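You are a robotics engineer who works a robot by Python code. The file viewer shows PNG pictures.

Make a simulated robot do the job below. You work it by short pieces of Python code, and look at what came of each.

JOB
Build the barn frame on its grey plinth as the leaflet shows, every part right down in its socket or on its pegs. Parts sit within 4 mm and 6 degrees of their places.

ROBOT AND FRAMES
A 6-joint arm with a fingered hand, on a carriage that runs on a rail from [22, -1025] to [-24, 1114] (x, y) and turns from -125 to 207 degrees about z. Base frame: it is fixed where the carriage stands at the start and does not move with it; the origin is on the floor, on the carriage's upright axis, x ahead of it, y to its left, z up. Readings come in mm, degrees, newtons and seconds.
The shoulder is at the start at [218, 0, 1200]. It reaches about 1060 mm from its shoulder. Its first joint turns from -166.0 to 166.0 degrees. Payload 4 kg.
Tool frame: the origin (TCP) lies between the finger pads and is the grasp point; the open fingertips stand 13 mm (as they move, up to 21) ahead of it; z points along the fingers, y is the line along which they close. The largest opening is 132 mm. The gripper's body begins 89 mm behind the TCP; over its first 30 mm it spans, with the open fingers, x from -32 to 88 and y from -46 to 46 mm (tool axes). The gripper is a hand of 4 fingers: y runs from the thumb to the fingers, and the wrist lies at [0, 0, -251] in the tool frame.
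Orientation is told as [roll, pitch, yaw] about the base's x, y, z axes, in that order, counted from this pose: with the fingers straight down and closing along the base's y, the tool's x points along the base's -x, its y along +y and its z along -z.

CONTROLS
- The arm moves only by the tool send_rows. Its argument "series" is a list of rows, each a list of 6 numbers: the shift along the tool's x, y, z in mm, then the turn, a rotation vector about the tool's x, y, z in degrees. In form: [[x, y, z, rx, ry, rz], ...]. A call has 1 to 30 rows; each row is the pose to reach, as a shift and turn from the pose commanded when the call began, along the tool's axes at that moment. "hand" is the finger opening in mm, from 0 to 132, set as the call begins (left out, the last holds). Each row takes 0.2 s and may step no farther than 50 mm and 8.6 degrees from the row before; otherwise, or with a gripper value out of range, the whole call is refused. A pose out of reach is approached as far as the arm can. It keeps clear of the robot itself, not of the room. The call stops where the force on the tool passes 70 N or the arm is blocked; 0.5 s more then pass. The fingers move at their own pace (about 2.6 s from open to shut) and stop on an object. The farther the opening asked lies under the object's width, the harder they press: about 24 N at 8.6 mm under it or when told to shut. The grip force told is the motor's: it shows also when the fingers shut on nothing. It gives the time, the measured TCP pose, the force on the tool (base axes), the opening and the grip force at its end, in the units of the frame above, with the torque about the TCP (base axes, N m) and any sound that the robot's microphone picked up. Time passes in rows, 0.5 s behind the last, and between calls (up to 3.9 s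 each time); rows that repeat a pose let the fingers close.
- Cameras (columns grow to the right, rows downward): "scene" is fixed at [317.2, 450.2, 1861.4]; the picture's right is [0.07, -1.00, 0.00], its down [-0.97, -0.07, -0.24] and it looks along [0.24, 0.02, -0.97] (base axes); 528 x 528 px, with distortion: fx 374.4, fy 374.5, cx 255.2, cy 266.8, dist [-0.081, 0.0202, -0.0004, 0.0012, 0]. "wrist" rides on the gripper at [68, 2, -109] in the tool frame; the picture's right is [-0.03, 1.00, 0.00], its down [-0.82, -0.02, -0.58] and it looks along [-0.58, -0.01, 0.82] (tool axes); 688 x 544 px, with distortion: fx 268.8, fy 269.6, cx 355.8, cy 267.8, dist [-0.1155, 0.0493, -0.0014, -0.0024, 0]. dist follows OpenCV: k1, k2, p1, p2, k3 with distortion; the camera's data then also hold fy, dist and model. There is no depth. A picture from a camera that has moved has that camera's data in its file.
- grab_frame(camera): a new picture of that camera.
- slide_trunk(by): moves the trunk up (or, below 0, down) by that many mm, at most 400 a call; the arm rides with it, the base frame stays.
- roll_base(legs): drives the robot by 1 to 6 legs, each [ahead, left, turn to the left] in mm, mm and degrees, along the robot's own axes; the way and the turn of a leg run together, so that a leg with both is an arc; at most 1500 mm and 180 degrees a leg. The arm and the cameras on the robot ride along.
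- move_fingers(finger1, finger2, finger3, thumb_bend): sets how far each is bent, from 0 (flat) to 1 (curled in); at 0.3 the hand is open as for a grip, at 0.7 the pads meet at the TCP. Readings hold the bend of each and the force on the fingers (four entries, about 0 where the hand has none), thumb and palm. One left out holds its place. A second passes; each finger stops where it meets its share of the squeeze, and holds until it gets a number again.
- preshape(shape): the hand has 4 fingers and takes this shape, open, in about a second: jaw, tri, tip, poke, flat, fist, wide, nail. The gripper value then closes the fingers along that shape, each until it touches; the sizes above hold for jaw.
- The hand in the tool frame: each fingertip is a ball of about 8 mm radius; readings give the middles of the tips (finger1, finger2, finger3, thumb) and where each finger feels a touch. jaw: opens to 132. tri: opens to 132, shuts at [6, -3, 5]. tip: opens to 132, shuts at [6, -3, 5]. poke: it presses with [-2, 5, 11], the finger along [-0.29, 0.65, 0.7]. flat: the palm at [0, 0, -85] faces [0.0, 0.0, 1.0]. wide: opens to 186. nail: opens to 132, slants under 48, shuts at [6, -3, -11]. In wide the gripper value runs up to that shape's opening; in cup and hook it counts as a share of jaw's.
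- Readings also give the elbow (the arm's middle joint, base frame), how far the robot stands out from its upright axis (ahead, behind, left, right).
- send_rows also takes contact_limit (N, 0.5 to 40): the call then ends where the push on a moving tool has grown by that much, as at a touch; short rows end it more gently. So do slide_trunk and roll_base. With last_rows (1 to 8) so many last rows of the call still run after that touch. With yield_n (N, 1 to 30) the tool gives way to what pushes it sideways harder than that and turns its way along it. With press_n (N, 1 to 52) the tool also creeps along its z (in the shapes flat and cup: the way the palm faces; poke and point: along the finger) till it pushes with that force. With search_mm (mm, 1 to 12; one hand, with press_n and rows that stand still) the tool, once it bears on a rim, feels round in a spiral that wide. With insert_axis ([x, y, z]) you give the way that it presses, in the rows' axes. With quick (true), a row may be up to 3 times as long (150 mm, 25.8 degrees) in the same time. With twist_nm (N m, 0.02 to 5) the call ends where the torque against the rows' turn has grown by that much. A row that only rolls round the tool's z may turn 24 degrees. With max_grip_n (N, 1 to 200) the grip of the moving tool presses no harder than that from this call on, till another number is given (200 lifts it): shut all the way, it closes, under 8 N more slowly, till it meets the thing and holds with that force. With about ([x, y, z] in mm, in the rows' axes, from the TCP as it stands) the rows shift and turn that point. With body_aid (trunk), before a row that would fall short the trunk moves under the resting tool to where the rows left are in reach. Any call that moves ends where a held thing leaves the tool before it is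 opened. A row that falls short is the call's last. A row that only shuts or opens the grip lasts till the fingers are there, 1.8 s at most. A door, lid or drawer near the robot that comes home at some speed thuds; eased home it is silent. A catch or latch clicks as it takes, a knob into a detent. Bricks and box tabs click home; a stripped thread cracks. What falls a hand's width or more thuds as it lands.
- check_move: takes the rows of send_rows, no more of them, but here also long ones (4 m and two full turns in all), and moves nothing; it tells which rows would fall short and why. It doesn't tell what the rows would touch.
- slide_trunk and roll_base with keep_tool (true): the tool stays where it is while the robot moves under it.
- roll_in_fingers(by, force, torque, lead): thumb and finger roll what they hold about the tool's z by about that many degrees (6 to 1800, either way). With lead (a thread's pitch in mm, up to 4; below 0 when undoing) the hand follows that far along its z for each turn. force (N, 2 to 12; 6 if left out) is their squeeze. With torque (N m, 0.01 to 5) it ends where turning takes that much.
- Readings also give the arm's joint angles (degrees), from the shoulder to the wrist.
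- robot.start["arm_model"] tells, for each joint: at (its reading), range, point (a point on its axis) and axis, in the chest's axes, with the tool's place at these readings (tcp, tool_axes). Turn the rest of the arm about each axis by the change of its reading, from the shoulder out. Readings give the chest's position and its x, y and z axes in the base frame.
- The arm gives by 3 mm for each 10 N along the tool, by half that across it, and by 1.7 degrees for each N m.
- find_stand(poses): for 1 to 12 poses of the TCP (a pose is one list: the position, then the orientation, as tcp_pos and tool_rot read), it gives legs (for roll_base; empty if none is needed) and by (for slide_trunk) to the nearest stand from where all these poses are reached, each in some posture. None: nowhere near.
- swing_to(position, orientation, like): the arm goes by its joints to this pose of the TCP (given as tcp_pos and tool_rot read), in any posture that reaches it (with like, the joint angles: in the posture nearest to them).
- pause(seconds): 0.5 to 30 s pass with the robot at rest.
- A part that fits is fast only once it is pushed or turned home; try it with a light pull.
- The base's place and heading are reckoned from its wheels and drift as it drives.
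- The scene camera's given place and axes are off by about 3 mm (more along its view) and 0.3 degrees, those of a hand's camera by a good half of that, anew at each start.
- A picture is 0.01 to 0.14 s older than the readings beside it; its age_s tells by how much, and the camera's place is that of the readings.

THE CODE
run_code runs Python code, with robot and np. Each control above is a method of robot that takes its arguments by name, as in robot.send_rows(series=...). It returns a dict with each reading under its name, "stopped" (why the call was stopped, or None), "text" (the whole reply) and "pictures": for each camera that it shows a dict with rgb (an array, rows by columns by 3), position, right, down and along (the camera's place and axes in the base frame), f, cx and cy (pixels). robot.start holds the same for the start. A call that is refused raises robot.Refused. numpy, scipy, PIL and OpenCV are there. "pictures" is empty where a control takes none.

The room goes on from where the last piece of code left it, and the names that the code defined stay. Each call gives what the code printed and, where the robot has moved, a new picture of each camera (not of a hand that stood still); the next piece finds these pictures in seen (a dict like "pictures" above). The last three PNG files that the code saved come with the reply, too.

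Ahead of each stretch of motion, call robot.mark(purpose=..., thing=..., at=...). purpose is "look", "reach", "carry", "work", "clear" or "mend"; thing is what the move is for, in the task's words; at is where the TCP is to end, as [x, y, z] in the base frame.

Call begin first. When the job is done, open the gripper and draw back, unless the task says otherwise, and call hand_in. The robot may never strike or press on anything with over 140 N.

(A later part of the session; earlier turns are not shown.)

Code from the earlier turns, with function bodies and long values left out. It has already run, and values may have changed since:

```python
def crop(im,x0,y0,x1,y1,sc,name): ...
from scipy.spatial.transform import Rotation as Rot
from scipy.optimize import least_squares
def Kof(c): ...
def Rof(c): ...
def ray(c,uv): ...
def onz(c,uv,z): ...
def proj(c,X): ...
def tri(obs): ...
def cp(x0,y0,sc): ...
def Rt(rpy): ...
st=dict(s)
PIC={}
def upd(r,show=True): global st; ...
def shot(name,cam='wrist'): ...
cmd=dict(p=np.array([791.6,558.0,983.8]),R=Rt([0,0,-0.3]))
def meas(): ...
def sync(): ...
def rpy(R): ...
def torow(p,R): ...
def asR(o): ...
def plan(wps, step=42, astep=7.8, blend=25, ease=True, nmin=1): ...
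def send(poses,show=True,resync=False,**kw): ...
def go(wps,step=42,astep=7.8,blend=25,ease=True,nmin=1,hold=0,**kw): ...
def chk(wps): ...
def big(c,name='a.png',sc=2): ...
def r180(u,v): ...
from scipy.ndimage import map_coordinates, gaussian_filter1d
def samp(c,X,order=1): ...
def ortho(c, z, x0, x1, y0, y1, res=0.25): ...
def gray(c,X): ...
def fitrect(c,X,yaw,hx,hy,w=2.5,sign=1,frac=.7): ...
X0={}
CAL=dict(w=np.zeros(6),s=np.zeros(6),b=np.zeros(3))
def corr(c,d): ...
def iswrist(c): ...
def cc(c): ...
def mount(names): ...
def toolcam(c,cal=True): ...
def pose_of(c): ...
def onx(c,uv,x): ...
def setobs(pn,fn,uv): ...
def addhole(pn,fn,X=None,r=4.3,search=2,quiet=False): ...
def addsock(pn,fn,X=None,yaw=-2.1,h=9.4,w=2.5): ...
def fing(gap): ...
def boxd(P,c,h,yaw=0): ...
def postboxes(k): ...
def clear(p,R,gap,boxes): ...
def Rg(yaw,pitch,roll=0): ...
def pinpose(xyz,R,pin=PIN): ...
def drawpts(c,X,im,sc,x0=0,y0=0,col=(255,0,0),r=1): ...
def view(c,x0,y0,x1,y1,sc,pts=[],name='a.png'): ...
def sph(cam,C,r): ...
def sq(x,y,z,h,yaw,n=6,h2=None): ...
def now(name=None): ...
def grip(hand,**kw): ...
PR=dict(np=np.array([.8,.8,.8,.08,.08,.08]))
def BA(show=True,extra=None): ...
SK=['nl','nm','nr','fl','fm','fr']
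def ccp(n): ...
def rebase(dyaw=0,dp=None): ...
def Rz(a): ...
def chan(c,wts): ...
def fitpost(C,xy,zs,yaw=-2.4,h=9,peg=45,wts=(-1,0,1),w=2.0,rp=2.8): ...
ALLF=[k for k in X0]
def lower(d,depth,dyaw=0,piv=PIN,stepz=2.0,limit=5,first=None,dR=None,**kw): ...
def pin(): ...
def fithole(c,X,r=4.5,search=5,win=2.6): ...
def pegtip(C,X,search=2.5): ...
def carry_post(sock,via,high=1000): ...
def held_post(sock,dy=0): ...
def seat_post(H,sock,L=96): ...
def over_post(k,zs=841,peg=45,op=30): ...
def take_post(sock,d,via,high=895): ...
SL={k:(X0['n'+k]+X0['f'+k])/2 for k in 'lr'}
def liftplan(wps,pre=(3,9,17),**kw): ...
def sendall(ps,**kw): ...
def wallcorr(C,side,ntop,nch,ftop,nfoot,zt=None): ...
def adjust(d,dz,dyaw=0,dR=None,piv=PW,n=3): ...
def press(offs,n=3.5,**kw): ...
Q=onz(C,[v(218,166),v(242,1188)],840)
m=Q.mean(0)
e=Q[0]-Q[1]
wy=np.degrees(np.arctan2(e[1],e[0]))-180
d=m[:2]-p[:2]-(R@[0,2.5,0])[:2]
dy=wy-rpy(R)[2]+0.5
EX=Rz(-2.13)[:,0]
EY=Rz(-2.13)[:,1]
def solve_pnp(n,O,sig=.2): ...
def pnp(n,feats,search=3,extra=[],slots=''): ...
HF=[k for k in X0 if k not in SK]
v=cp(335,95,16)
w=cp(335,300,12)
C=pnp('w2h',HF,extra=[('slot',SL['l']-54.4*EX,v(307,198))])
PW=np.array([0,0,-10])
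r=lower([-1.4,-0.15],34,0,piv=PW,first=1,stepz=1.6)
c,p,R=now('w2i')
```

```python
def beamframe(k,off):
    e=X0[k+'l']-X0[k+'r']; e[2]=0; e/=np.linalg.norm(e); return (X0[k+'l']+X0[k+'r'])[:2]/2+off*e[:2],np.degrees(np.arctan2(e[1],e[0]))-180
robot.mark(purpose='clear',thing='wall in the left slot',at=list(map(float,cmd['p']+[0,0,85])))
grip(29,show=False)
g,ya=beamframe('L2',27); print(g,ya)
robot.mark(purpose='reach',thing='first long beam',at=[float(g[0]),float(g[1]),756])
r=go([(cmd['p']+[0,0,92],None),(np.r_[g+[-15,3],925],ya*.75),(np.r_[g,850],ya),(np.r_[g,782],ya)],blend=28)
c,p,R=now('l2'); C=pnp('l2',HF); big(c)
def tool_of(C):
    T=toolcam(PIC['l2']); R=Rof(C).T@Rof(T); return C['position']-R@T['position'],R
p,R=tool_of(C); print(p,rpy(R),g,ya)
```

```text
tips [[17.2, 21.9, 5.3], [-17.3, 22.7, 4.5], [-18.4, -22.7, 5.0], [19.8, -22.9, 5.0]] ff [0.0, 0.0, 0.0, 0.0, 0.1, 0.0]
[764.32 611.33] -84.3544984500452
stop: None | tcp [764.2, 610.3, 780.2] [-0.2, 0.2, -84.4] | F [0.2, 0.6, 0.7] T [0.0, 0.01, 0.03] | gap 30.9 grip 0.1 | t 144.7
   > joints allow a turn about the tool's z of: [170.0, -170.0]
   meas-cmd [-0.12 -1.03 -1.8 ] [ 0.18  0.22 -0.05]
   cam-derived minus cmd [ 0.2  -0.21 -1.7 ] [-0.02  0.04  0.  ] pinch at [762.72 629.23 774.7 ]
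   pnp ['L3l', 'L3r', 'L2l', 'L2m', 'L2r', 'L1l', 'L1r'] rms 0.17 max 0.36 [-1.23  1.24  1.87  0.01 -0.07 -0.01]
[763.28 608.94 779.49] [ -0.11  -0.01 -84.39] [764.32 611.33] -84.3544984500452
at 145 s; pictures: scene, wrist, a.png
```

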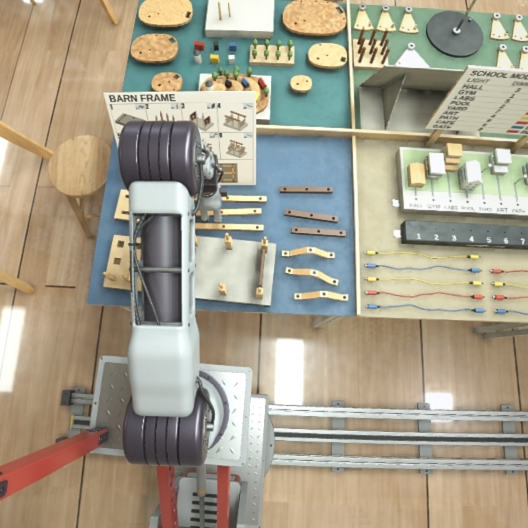

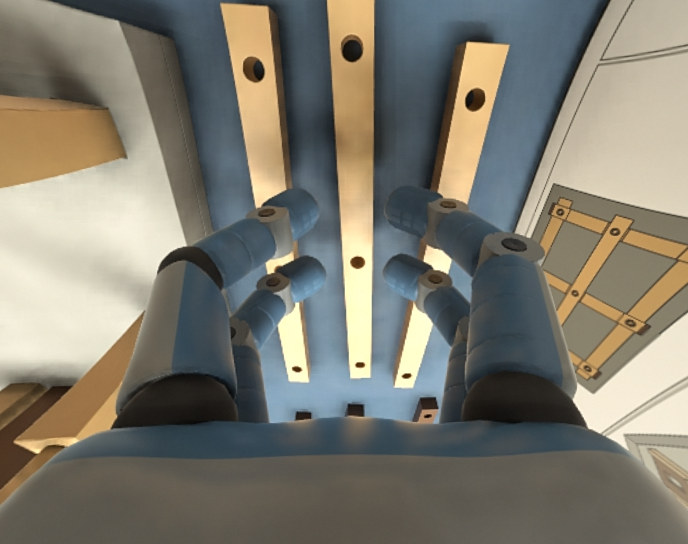

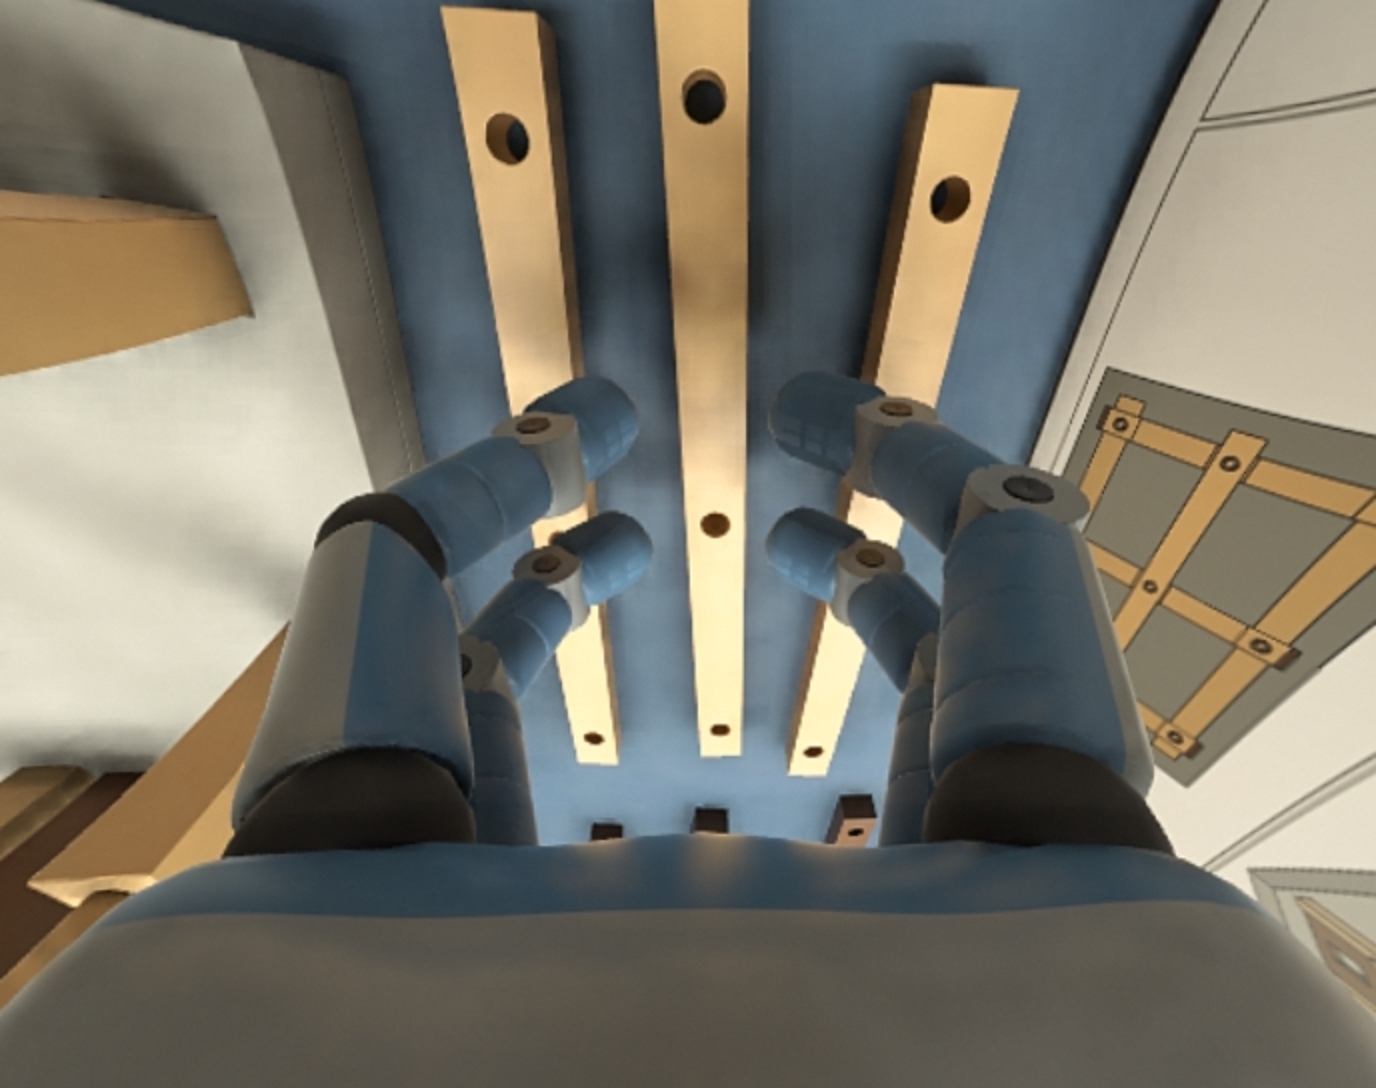

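```python
ZT=741.8
def pick_low(d,dz,dyaw=0):
    # dz: way down to where the tips just clear the mat
    R1=Rz(dyaw)@cmd['R']; p1=cmd['p']+np.r_[d,0]
    zs=[z for z in (dz*.25,dz*.45,dz*.62,dz-6.5,dz-4.5,dz-2.8,dz-1.3,dz)]
    r=send([(p1-[0,0,z],R1) for z in zs],contact_limit=3)
    if r['stopped']:
        zc=pose_of(shot('tmp'))[0][2]; cmd['p']=np.r_[p1[:2],(zc+r['tcp_pos'][2])/2]; cmd['R']=R1
    return r
r=pick_low(g-p[:2]+[0,1],p[2]-(ZT+13.8))
r=send([(cmd['p'],cmd['R'])]*3,hand=0); print(r['finger forces'],r['fingertips'])
c,p,R=now('l2g'); big(c)
```

```text
stop: None | tcp [766.4, 613.3, 757.5] [-0.1, 0.2, -84.4] | F [-0.5, -0.2, 0.0] T [-0.04, -0.03, -0.04] | gap 30.9 grip 0.2 | t 146.8
   > joints allow a turn about the tool's z of: [170.0, -170.0]
   meas-cmd [ 1.04 -1.42 -0.61] [ 0.19  0.12 -0.05]
stop: None | tcp [766.4, 613.3, 757.6] [-0.1, 0.0, -84.3] | F [-0.4, -0.1, -0.4] T [-0.04, 0.0, -0.04] | gap 14.8 grip 23.7 | t 148.4
   > mean force: [0.04, 0.04, 0.11]
   > touch: [[17.8, 10.0, 3.4], [-17.3, 9.2, 5.1], [-18.2, -8.5, 4.0], [19.6, -7.9, 3.9]]
   > joints allow a turn about the tool's z of: [170.0, -170.0]
   meas-cmd [ 1.04 -1.42 -0.51] [-0.01  0.1   0.05]
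[20.8, 22.1, 21.3, 0.0, 21.6, 0.0] [[18.0, 14.4, 4.1], [-17.9, 13.7, 5.0], [-18.0, -13.1, 4.2], [18.8, -13.2, 4.1]]
   cam-derived minus cmd [ 1.63 -0.36 -0.56] [-0.05 -0.06 -0.02] pinch at [765.21 632.46 751.93]
at 148 s; pictures: scene, wrist, a.png
```

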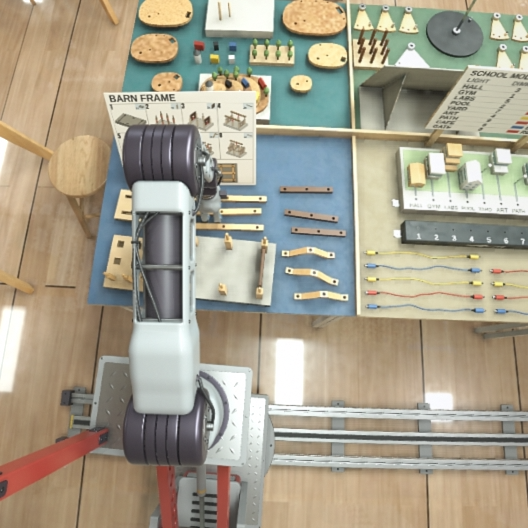

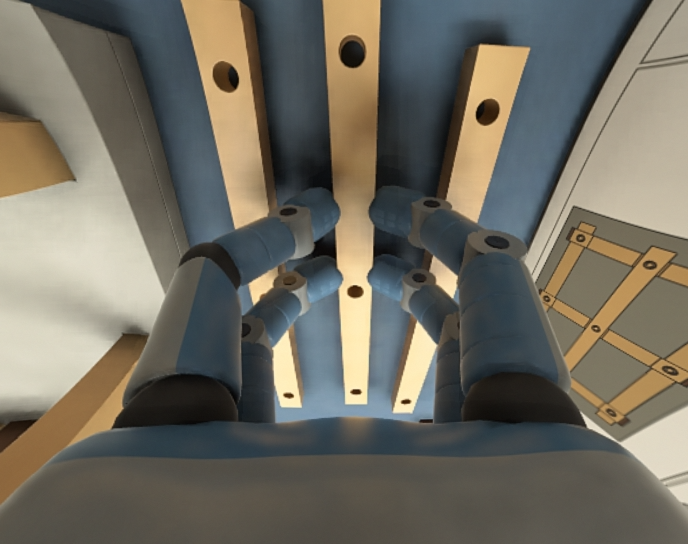

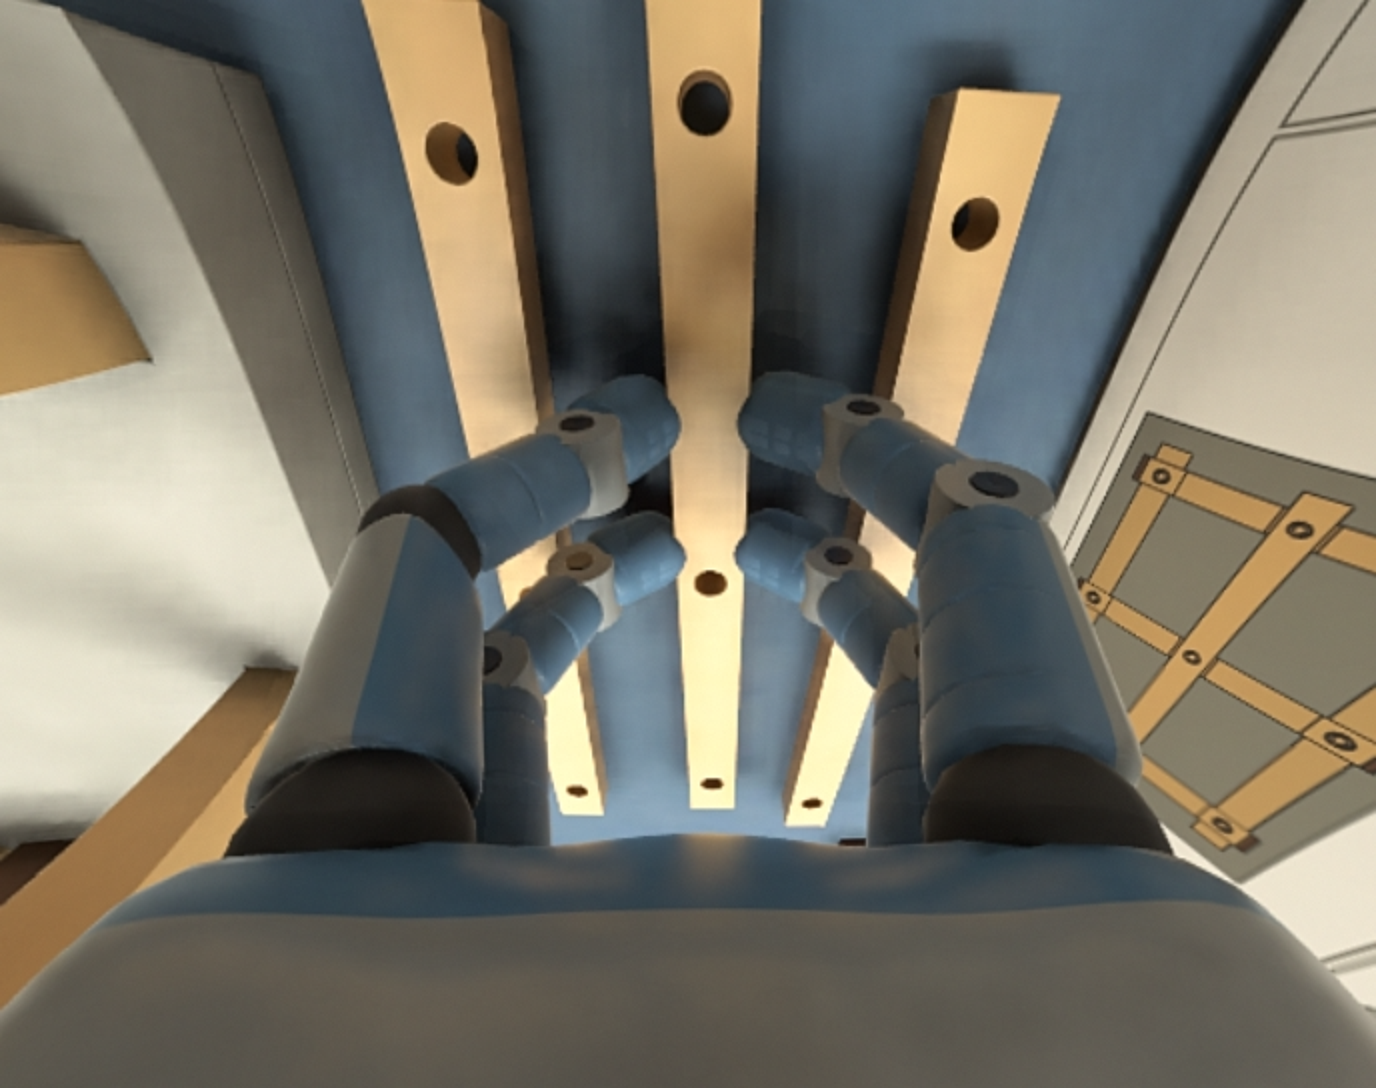

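```python
C=pnp('l2g',[k for k in HF if k[:2]!='L2']); p,R=tool_of(C); print(p,rpy(R))
def inhand(c,guess,sp=105,z0=4,r=4.3):
    # three holes in the tool frame; guess: their x along the tool
    T=toolcam(c); U=[]
    # fithole works on planes z=const, also in the tool frame
    for x in guess:
        Y,rr,e=fithole(T,[x,0.5,z0],r,5); Y,rr,e=fithole(T,Y,r,0); U.append(proj(T,Y)[0]); print('   hole',Y,round(2*rr,2),round(e,2))
    U=np.array(U)
    def pts(q):
        e=Rot.from_euler('zy',[q[3],q[4]],degrees=True).as_matrix()[:,0]; return q[:3]+np.outer([sp,0,-sp],e)
    f=least_squares(lambda q:(proj(T,pts(q))-U).ravel(),[guess[1],0,z0,0,0]); print('   in hand',f.x,'res',f.fun); return pts(f.x)
HB=inhand(PIC['l2g'],[77,-28,-133])
print(HB)
```

```text
pnp ['L3l', 'L3r', 'L1l', 'L1r'] rms 0.17 max 0.33 [-0.91  1.14  1.87  0.01  0.01 -0.06]
[766.23 612.31 756.67] [  0.02  -0.04 -84.32]
   hole [77.4   1.42  4.  ] 9.3 0.06
   hole [-29.44  -0.35   4.  ] 9.0 0.11
   hole [-134.92   -2.27    4.  ] 8.46 0.23
   in hand [-27.81  -0.36   2.08   0.98   0.39] res [ 0.03 -0.   -0.1   0.    0.08 -0.  ]
[[  77.18    1.44    1.37]
 [ -27.81   -0.36    2.08]
 [-132.79   -2.17    2.8 ]]
at 148 s; pictures: none, as the robot has not moved
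```

```python
def beam_pose(HB,A,B,ztop):
    # tool pose that puts hole 0 over A and hole 2 over B
    eh=HB[0]-HB[2]; a_h=np.degrees(np.arctan2(eh[1],eh[0])); ew=np.array(A)[:2]-np.array(B)[:2]; a_w=np.degrees(np.arctan2(ew[1],ew[0]))
    yaw=(a_w-180+a_h+270)%360-270; R=Rt([0,0,yaw]); m=np.r_[(np.array(A)[:2]+np.array(B)[:2])/2,ztop]
    return m-R@((HB[0]+HB[2])/2),R
rebase(0,np.array([0.9,-1.4,-0.9]))
pt,Rb=beam_pose(HB,X0['nl'],X0['nr'],909); print(pt,rpy(Rb),pt+HB@Rb.T)
robot.mark(purpose='carry',thing='long beam onto the near row of posts',at=list(map(float,pt-[0,0,51])))
ps=liftplan([(np.r_[cmd['p'][:2]+[-5,0],945],None),(np.r_[pt[:2],940],Rb),(pt,Rb)],blend=28); print(len(ps))
r=sendall(ps); print(r['finger forces'])
c,p,R=now('l2h'); big(c); HB=inhand(c,HB[:,0],z0=2)
```

```text
[509.78 582.01 911.08] [  0.     0.   -91.13] [[512.74 659.15 909.72]
 [508.86 554.22 909.  ]
 [504.99 449.3  908.28]]
15
stop: None | tcp [515.0, 584.3, 928.2] [-0.3, 0.2, -91.0] | F [0.6, 0.2, -1.0] T [0.03, -0.03, 0.01] | gap 14.8 grip 23.8 | t 151.7
   > touch: [[18.8, 9.3, 5.1], [-18.2, 9.0, 4.2], [-20.0, -9.1, 4.6], [19.9, -7.5, 4.2]]
   > out of reach, approached as far as the arm can: row 14 (row 14: joint 3 at its end (1 is at the shoulder); short by 5.0 mm and 0.0 degrees)
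   > joints allow a turn about the tool's z of: [180.0, -180.0]
   meas-cmd [ 5.22  2.29 17.12] [0.21 0.3  0.13]
[20.7, 21.8, 21.2, 0.0, 21.2, 0.0]
   cam-derived minus cmd [ 4.26  2.13 16.32] [0.25 0.25 0.19] pinch at [514.31 602.36 921.88]
   hole [77.07  1.64  2.  ] 9.4 0.04
   hole [-27.5   -0.33   2.  ] 8.73 0.08
   hole [-129.82   -2.33    2.  ] 8.02 0.17
   in hand [-27.96  -0.36   2.54   1.1    0.67] res [ 0.01 -0.   -0.04  0.    0.03 -0.  ]
at 152 s; pictures: scene, wrist, a.png
```

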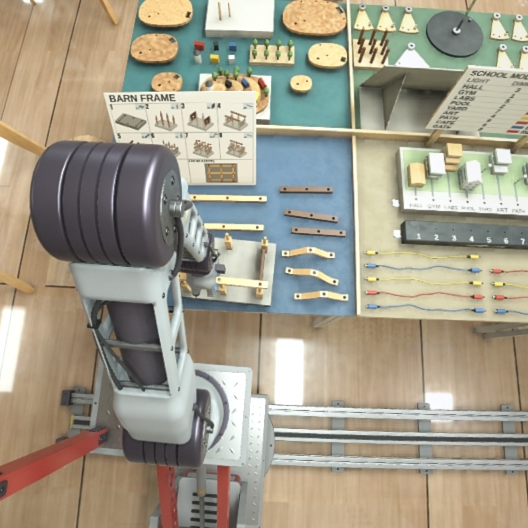

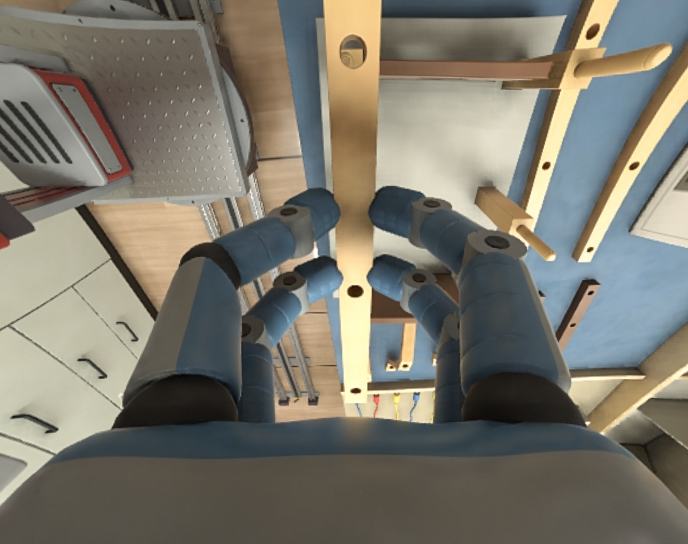

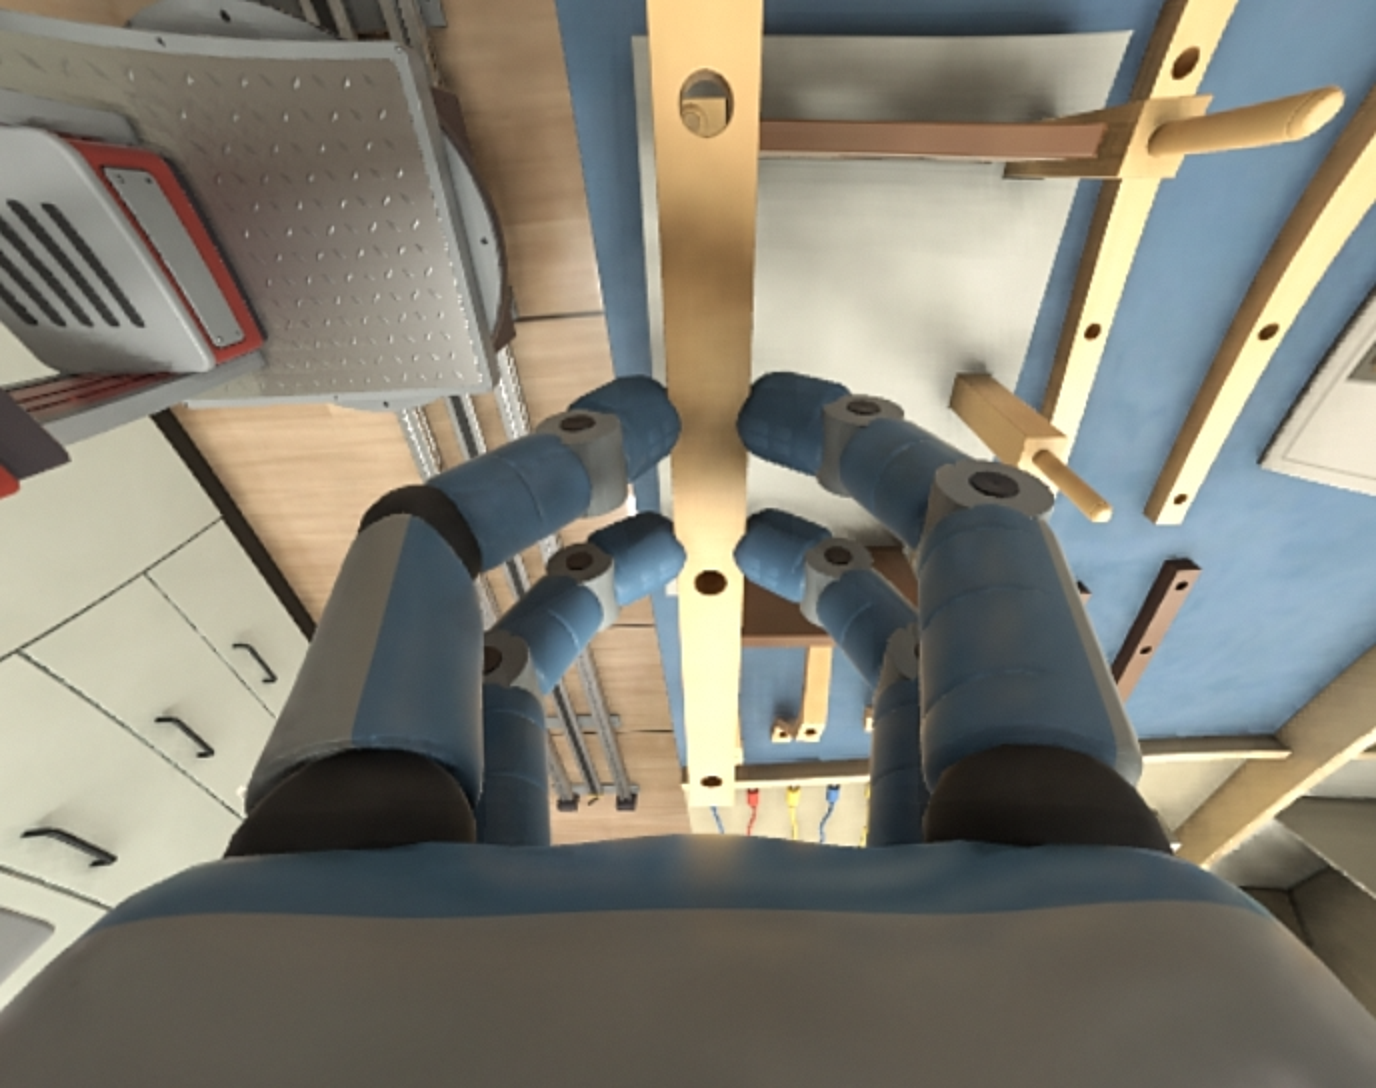

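```python
print(st['joint angles'],st['chest position'])
r=upd(robot.slide_trunk(by=70,keep_tool=True)); print(r['joint angles'],r['chest position'],r['chest axes'])
c,p,R=now('l2i'); cmd['p']=(p+np.array(r['tcp_pos']))/2; cmd['R']=Rb
C=pnp('l2i',[k for k in HF if k[:2]!='L2']); print(tool_of(C)[0],rpy(tool_of(C)[1]))
chk([(pt,Rb),(pt-[0,0,52],Rb),([866,320,755],-93),([866,320,900],-93),([575,447,1010],-2),([579,552,1000],-92)])
```

```text
[0.2, 29.0, 0.0, 146.6, 2.3, 4.6, -1.8] [205.6, 585.2, 1199.7]
stop: None | tcp [515.3, 584.6, 928.7] [-0.4, 0.2, -90.9] | F [0.4, -0.4, 0.2] T [0.0, -0.03, 0.0] | gap 14.8 grip 24.4 | t 154.2
   > touch: [[18.6, 10.0, 3.8], [-18.7, 9.1, 4.6], [-19.2, -8.7, 3.4], [19.5, -8.0, 4.2]]
   > out of reach, approached as far as the arm can: row 1
[0.1, 39.3, 0.0, 138.3, 3.7, 2.6, -3.2] [160.2, 585.8, 1250.5] [[1.0, -0.0049, 0.0], [0.0049, 1.0, 0.0], [0.0, 0.0, 1.0]]
   cam-derived minus cmd [ 4.56  2.39 16.84] [0.24 0.34 0.25] pinch at [514.58 602.63 922.4 ]
   pnp ['L3m', 'L3r', 'L1l', 'L1m', 'T3l', 'T3m', 'R2m'] rms 0.17 max 0.52 [ 0.39  1.86  0.44 -0.07 -0.01  0.05]
[514.63 582.49 928.71] [ -0.32   0.16 -90.93]
every row is in reach
fingertips at the last pose, as now bent (base frame): [[595.0, 569.0, 996.0], [593.0, 533.0, 995.0], [566.0, 534.0, 996.0], [567.0, 571.0, 996.0]]
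at 154 s; pictures: scene, wrist
```

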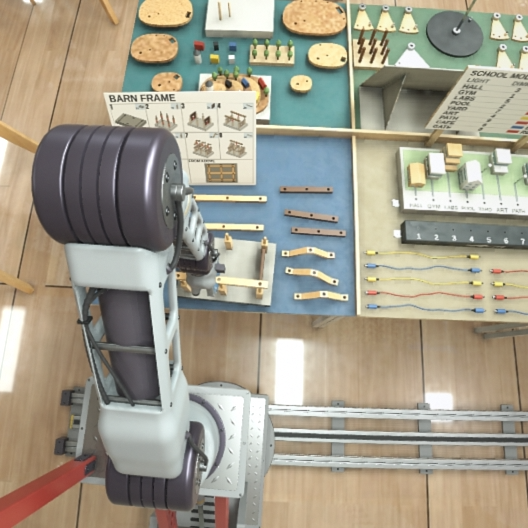

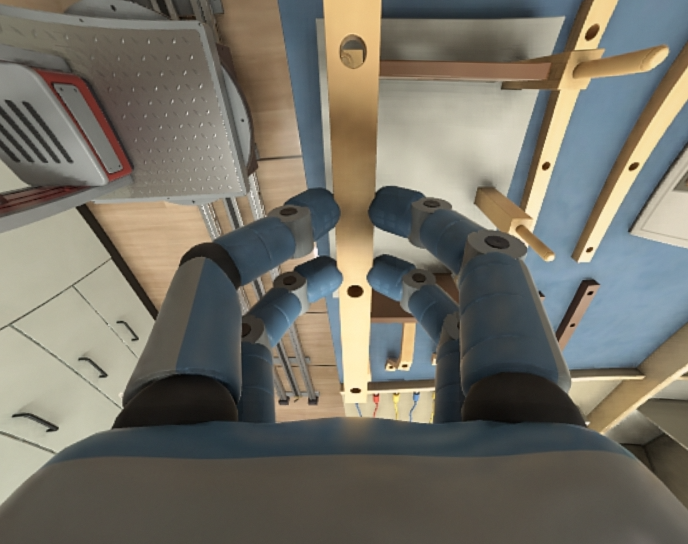

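```python
cmd['R']=Rot.from_rotvec(np.radians([0.18,0.22,0.15])).as_matrix()@Rb
cmd['p']=np.array([514.7,583.0,928.5])
pt,Rb=beam_pose(HB,X0['nl'],X0['nr'],909); print(pt,rpy(Rb))
r=go([(pt,Rb)],step=6); print(r['joint angles'])
c,p,R=now('l2j'); C=pnp('l2j',[k for k in HF if k[:2]!='L2']); p,R=tool_of(C); Hw=p+HB@R.T; print(Hw,Hw[:,:2]-np.array([X0[k][:2] for k in('nl','nm','nr')]))
view(c,322,22,382,82,14,[(C,[np.r_[X0['nl'][:2],891]]),(C,Hw)])
```

```text
[509.72 582.17 911.54] [  0.     0.   -91.02]
stop: None | tcp [509.0, 582.1, 911.6] [-0.3, -0.1, -90.9] | F [0.1, -0.4, -0.4] T [0.01, -0.01, 0.03] | gap 14.8 grip 23.9 | t 155.4
   > touch: [[19.2, 10.4, 5.2], [-17.7, 9.0, 5.0], [-19.1, -9.0, 4.0], [18.8, -8.4, 4.2]]
   > joints allow a turn about the tool's z of: [280.0, -270.0]
   meas-cmd [-0.72 -0.07  0.06] [-0.09  0.3   0.12]
[0.1, 42.0, 0.0, 138.6, 4.9, -0.3, -4.4]
   cam-derived minus cmd [ 0.06  2.03 -0.08] [-0.14  0.23  0.09] pinch at [510.06 602.38 905.81]
   pnp ['L3m', 'L3r', 'L1l', 'L1m', 'L1r', 'T3l', 'T3m'] rms 0.12 max 0.25 [ 0.22  2.19  0.88  0.01 -0.09  0.03]
[[512.7  658.89 910.5 ]
 [508.84 553.96 909.53]
 [504.98 449.04 908.56]] [[-0.04 -0.28]
 [-0.04 -0.26]
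 [-0.01 -0.24]]
at 155 s; pictures: scene, wrist, a.png
```

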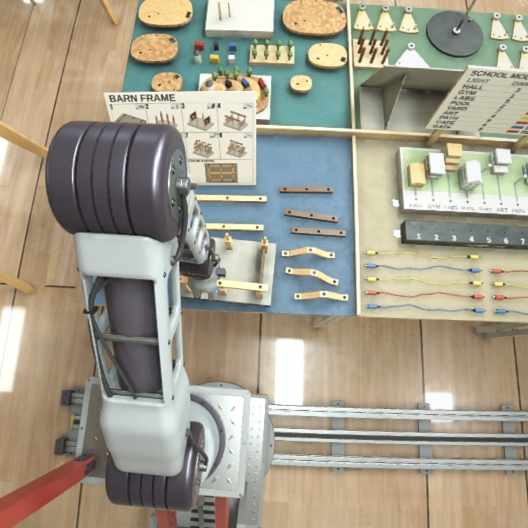

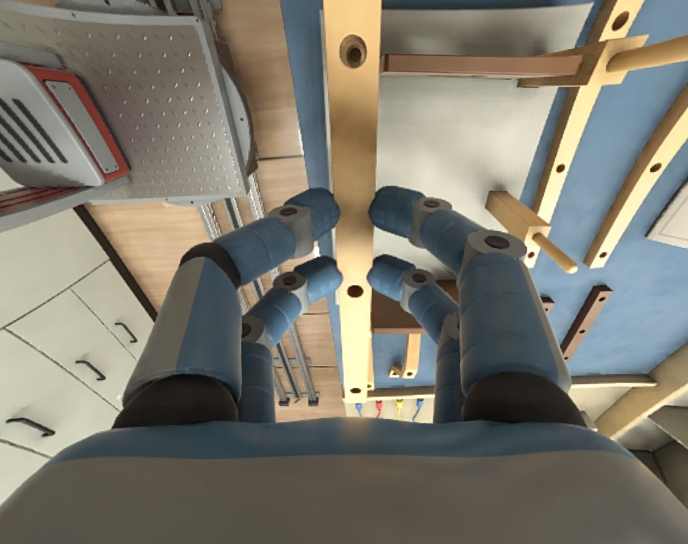

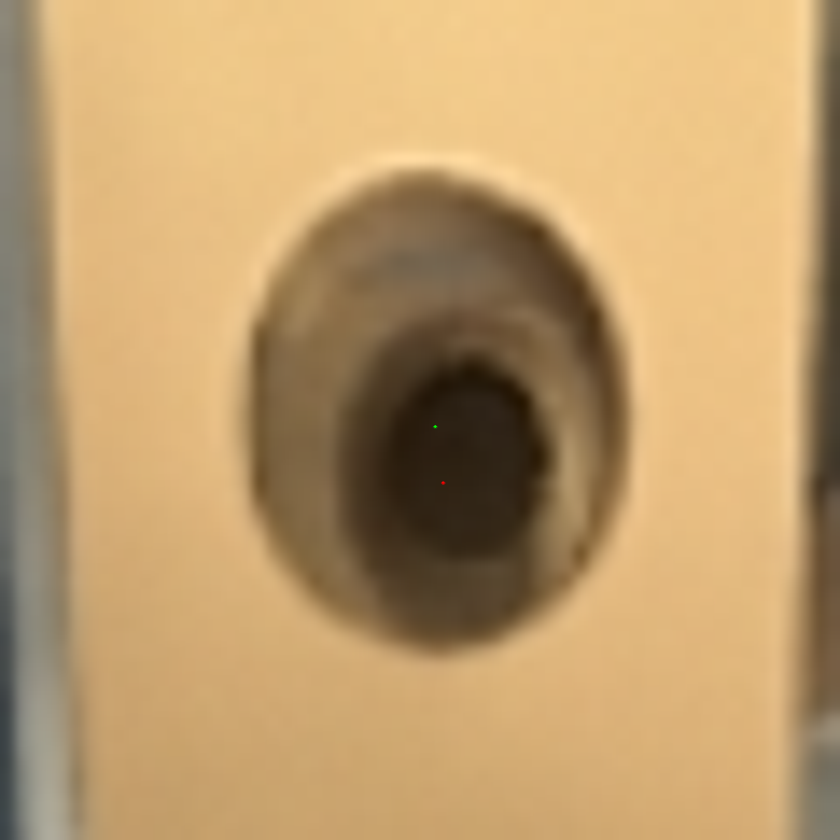

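```python
PB=HB[1].copy()
r=lower([0.3,0.4],57,0,piv=PB,first=1.5,stepz=2.0,limit=6); print(r['joint angles'])
c,p,R=now('l2k'); big(c)
```

```text
stop: stopped in row 27: the force on the tool changed by as much as was asked; the commanded pose now lies on the row's line, as far along as the tool got | tcp [509.7, 583.8, 863.5] [-0.3, -0.1, -90.9] | F [0.1, 0.1, 1.1] T [-0.13, -0.02, 0.01] | gap 14.8 grip 23.9 | t 161.3
   > touch: [[18.9, 9.6, 4.4], [-18.0, 8.3, 4.3], [-18.4, -8.3, 4.5], [19.0, -7.9, 4.0]]
   > joints allow a turn about the tool's z of: [170.0, -170.0]
   > stopped in row 27: the force on the tool changed by as much as was asked; the commanded pose now lies on the row's line, as far along as the tool got
   went down 48.1 pivot z 860.9
[0.1, 50.1, 0.0, 136.1, -0.1, -5.9, 0.6]
   cam-derived minus cmd [ 0.17  2.52 -0.06] [0.02 0.24 0.2 ] pinch at [510.43 603.28 857.78]
at 161 s; pictures: scene, wrist, a.png
```

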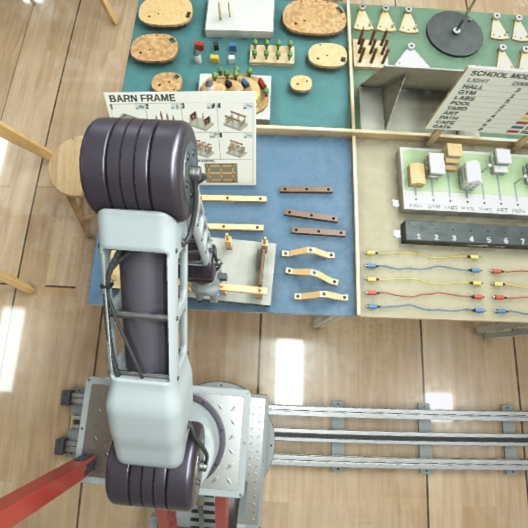

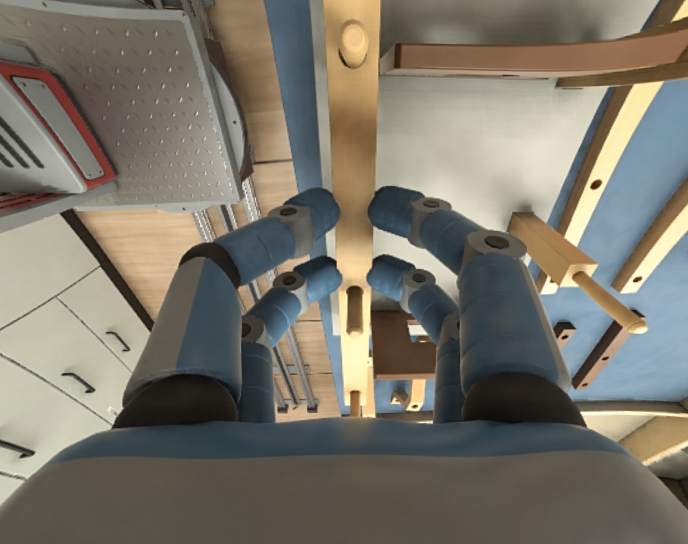

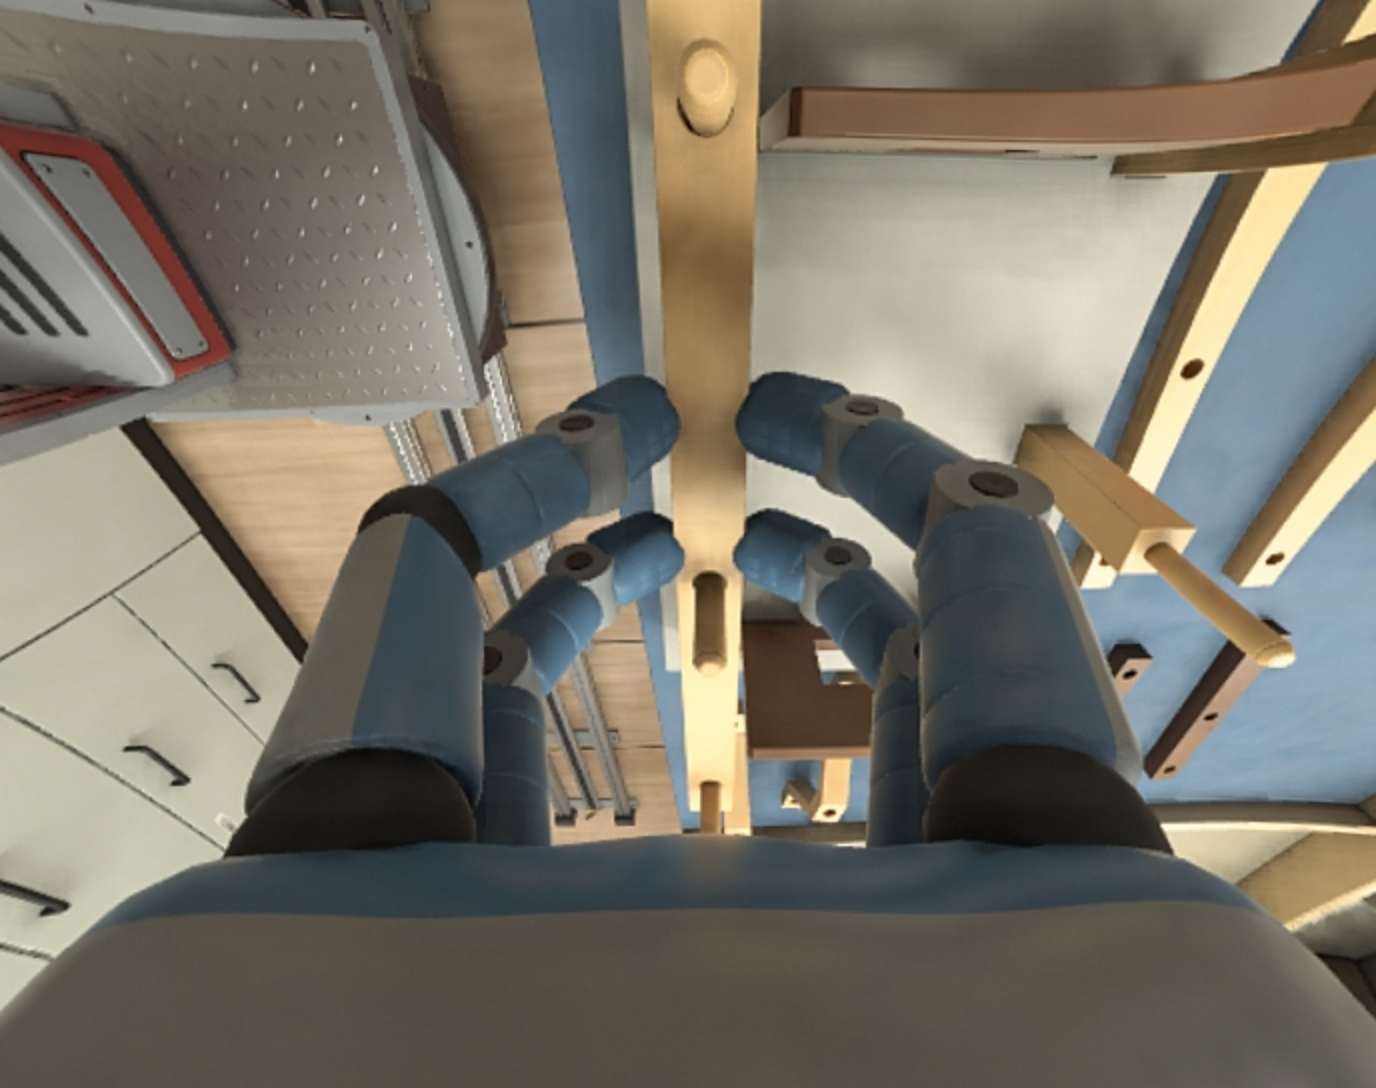

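```python
r=press([np.zeros(2)]*3,n=7); print(r['joint angles'])
c,p,R=now('l2m'); C=pnp('l2m',[k for k in HF if k[:2]!='L2']); p,R=tool_of(C); print(p,rpy(R),p+HB@R.T)
sc=shot('s1','scene')
```

```text
stop: None | tcp [509.8, 583.9, 863.2] [-0.2, -0.1, -90.9] | F [-0.6, -0.2, 6.0] T [-0.11, -0.01, -0.02] | gap 14.9 grip 24.2 | t 162.2
   > mean force: [-0.08, -0.41, 4.22]
   > touch: [[18.9, 9.6, 4.2], [-18.1, 9.6, 4.0], [-18.6, -9.6, 4.2], [18.7, -8.5, 4.0]]
   > joints allow a turn about the tool's z of: [170.0, -170.0]
   went down 0.3
[0.1, 50.2, 0.0, 136.0, 0.0, -5.9, 0.6]
   cam-derived minus cmd [ 0.25  2.6  -0.06] [0.01 0.23 0.17] pinch at [510.52 603.37 857.49]
   pnp ['L3r', 'L1m', 'L1r', 'T3m', 'T3r', 'T2l', 'R2m'] rms 0.15 max 0.3 [ 0.09  2.46  2.47  0.01 -0.08  0.05]
[510.05 581.77 862.48] [ -0.27   0.02 -90.94] [[512.95 658.75 861.18]
 [509.22 553.82 859.93]
 [505.49 448.89 858.68]]
at 162 s; pictures: scene, wrist
```

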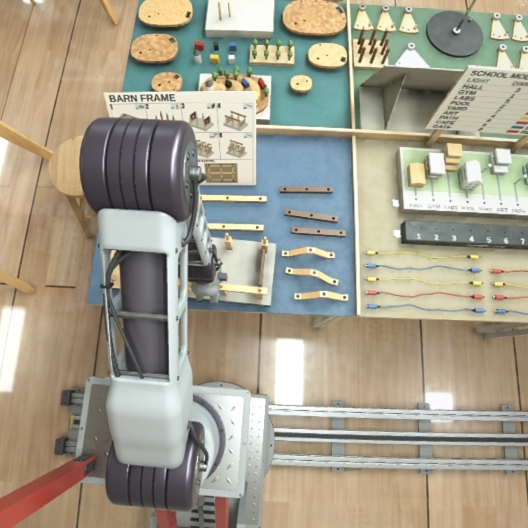

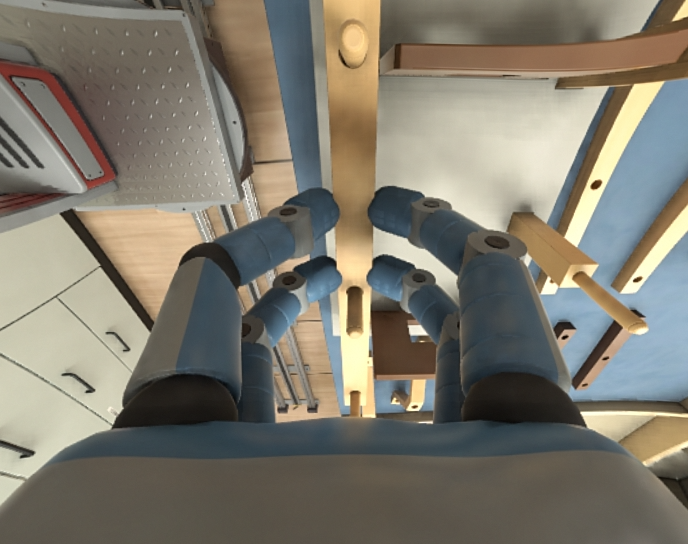

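```python
PC=np.mean([X0[k] for k in SK],0)
for n in ['a2','hfm','c1']:
    C=chan(ccp(n),(-.5,-.4,-.1))
    for nm,nrm,t,h,rng in [('far',EX,EY,95,(-20,120) if n=='a2' else (-25,25) if n=='hfm' else (-125,-85)),('near',-EX,EY,95,(-100,100)),('left',EY,EX,140,(-60,40)),('right',-EY,EX,140,(-80,-30))]:
        ts=np.linspace(*rng,9); ds=np.arange(h-7,h+7,.1); P=(PC+t*ts[:,None,None]+nrm*ds[None,:,None]).reshape(-1,3); uv=proj(C,P)
        if uv.min()<0: continue
        G=gray(C,P).reshape(9,-1); D=np.gradient(gaussian_filter1d(G,2,axis=1),axis=1); print(n,nm,np.round(np.median(ds[D.argmax(1)]),2),np.round(ds[D.argmax(1)].std(),2))
g,ya=beamframe('L1',27); print(g,ya,[(np.r_[beamframe('L1',o)[0],772]-PC)@EX for o in (0,27,55)])
```

```text
a2 far 95.0 0.33
a2 near 94.9 0.17
a2 left 140.2 0.28
a2 right 140.3 0.24
hfm far 94.8 0.19
hfm left 139.8 0.14
hfm right 140.1 0.11
c1 far 95.0 0.13
c1 left 140.1 0.15
c1 right 140.1 0.17
[718.49 601.22] -87.922566472678 [np.float64(139.70902951733572), np.float64(137.72810465161632), np.float64(135.67381219827777)]
at 162 s; pictures: none, as the robot has not moved
```

```python
for k in ['L2l','L2m','L2r']: HF.remove(k)
robot.mark(purpose='clear',thing='long beam on the near posts',at=list(map(float,cmd['p']+[0,0,65])))
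grip(70,show=False)
Rl=Rt([0,0,ya]); g2=g+(Rl@[0,23,0])[:2]; print(g2)
robot.mark(purpose='reach',thing='second long beam',at=[float(g2[0]),float(g2[1]),755])
r=go([(cmd['p']+[0,0,72],None),(np.r_[g2+[8,0],935],ya),(np.r_[g2+[4,0],840],ya),(np.r_[g2,788],ya)],blend=26)
c,p,R=now('l1'); C=pnp('l1',HF); p,R=tool_of(C); print(p,rpy(R),r['fingertips']); big(c)
```

```text
tips [[18.4, 43.1, 5.2], [-18.4, 42.3, 4.7], [-18.0, -41.3, 4.7], [18.9, -42.1, 5.2]] ff [0.0, 0.0, 0.1, 0.1, 0.1, 0.0]
[741.48 602.06]
stop: None | tcp [741.1, 602.4, 784.4] [-0.1, 0.0, -87.9] | F [-0.6, -0.7, 0.3] T [0.01, -0.03, 0.0] | gap 68.4 grip 0.1 | t 167.6
   > joints allow a turn about the tool's z of: [170.0, -170.0]
   meas-cmd [-0.38  0.34 -3.6 ] [-0.    0.1   0.02]
   cam-derived minus cmd [-0.53  1.48 -3.11] [0.07 0.04 0.04] pinch at [740.27 621.73 779.32]
   pnp ['L3l', 'L3m', 'L3r', 'L1l', 'L1m', 'L1r'] rms 0.18 max 0.36 [-0.54  1.55  1.85 -0.08 -0.04 -0.02]
[740.34 601.05 784.37] [ -0.09  -0.   -87.89] [[18.4, 43.1, 5.2], [-18.4, 42.3, 4.7], [-18.0, -41.3, 4.7], [19.3, -43.4, 5.0]]
at 168 s; pictures: scene, wrist, a.png
```

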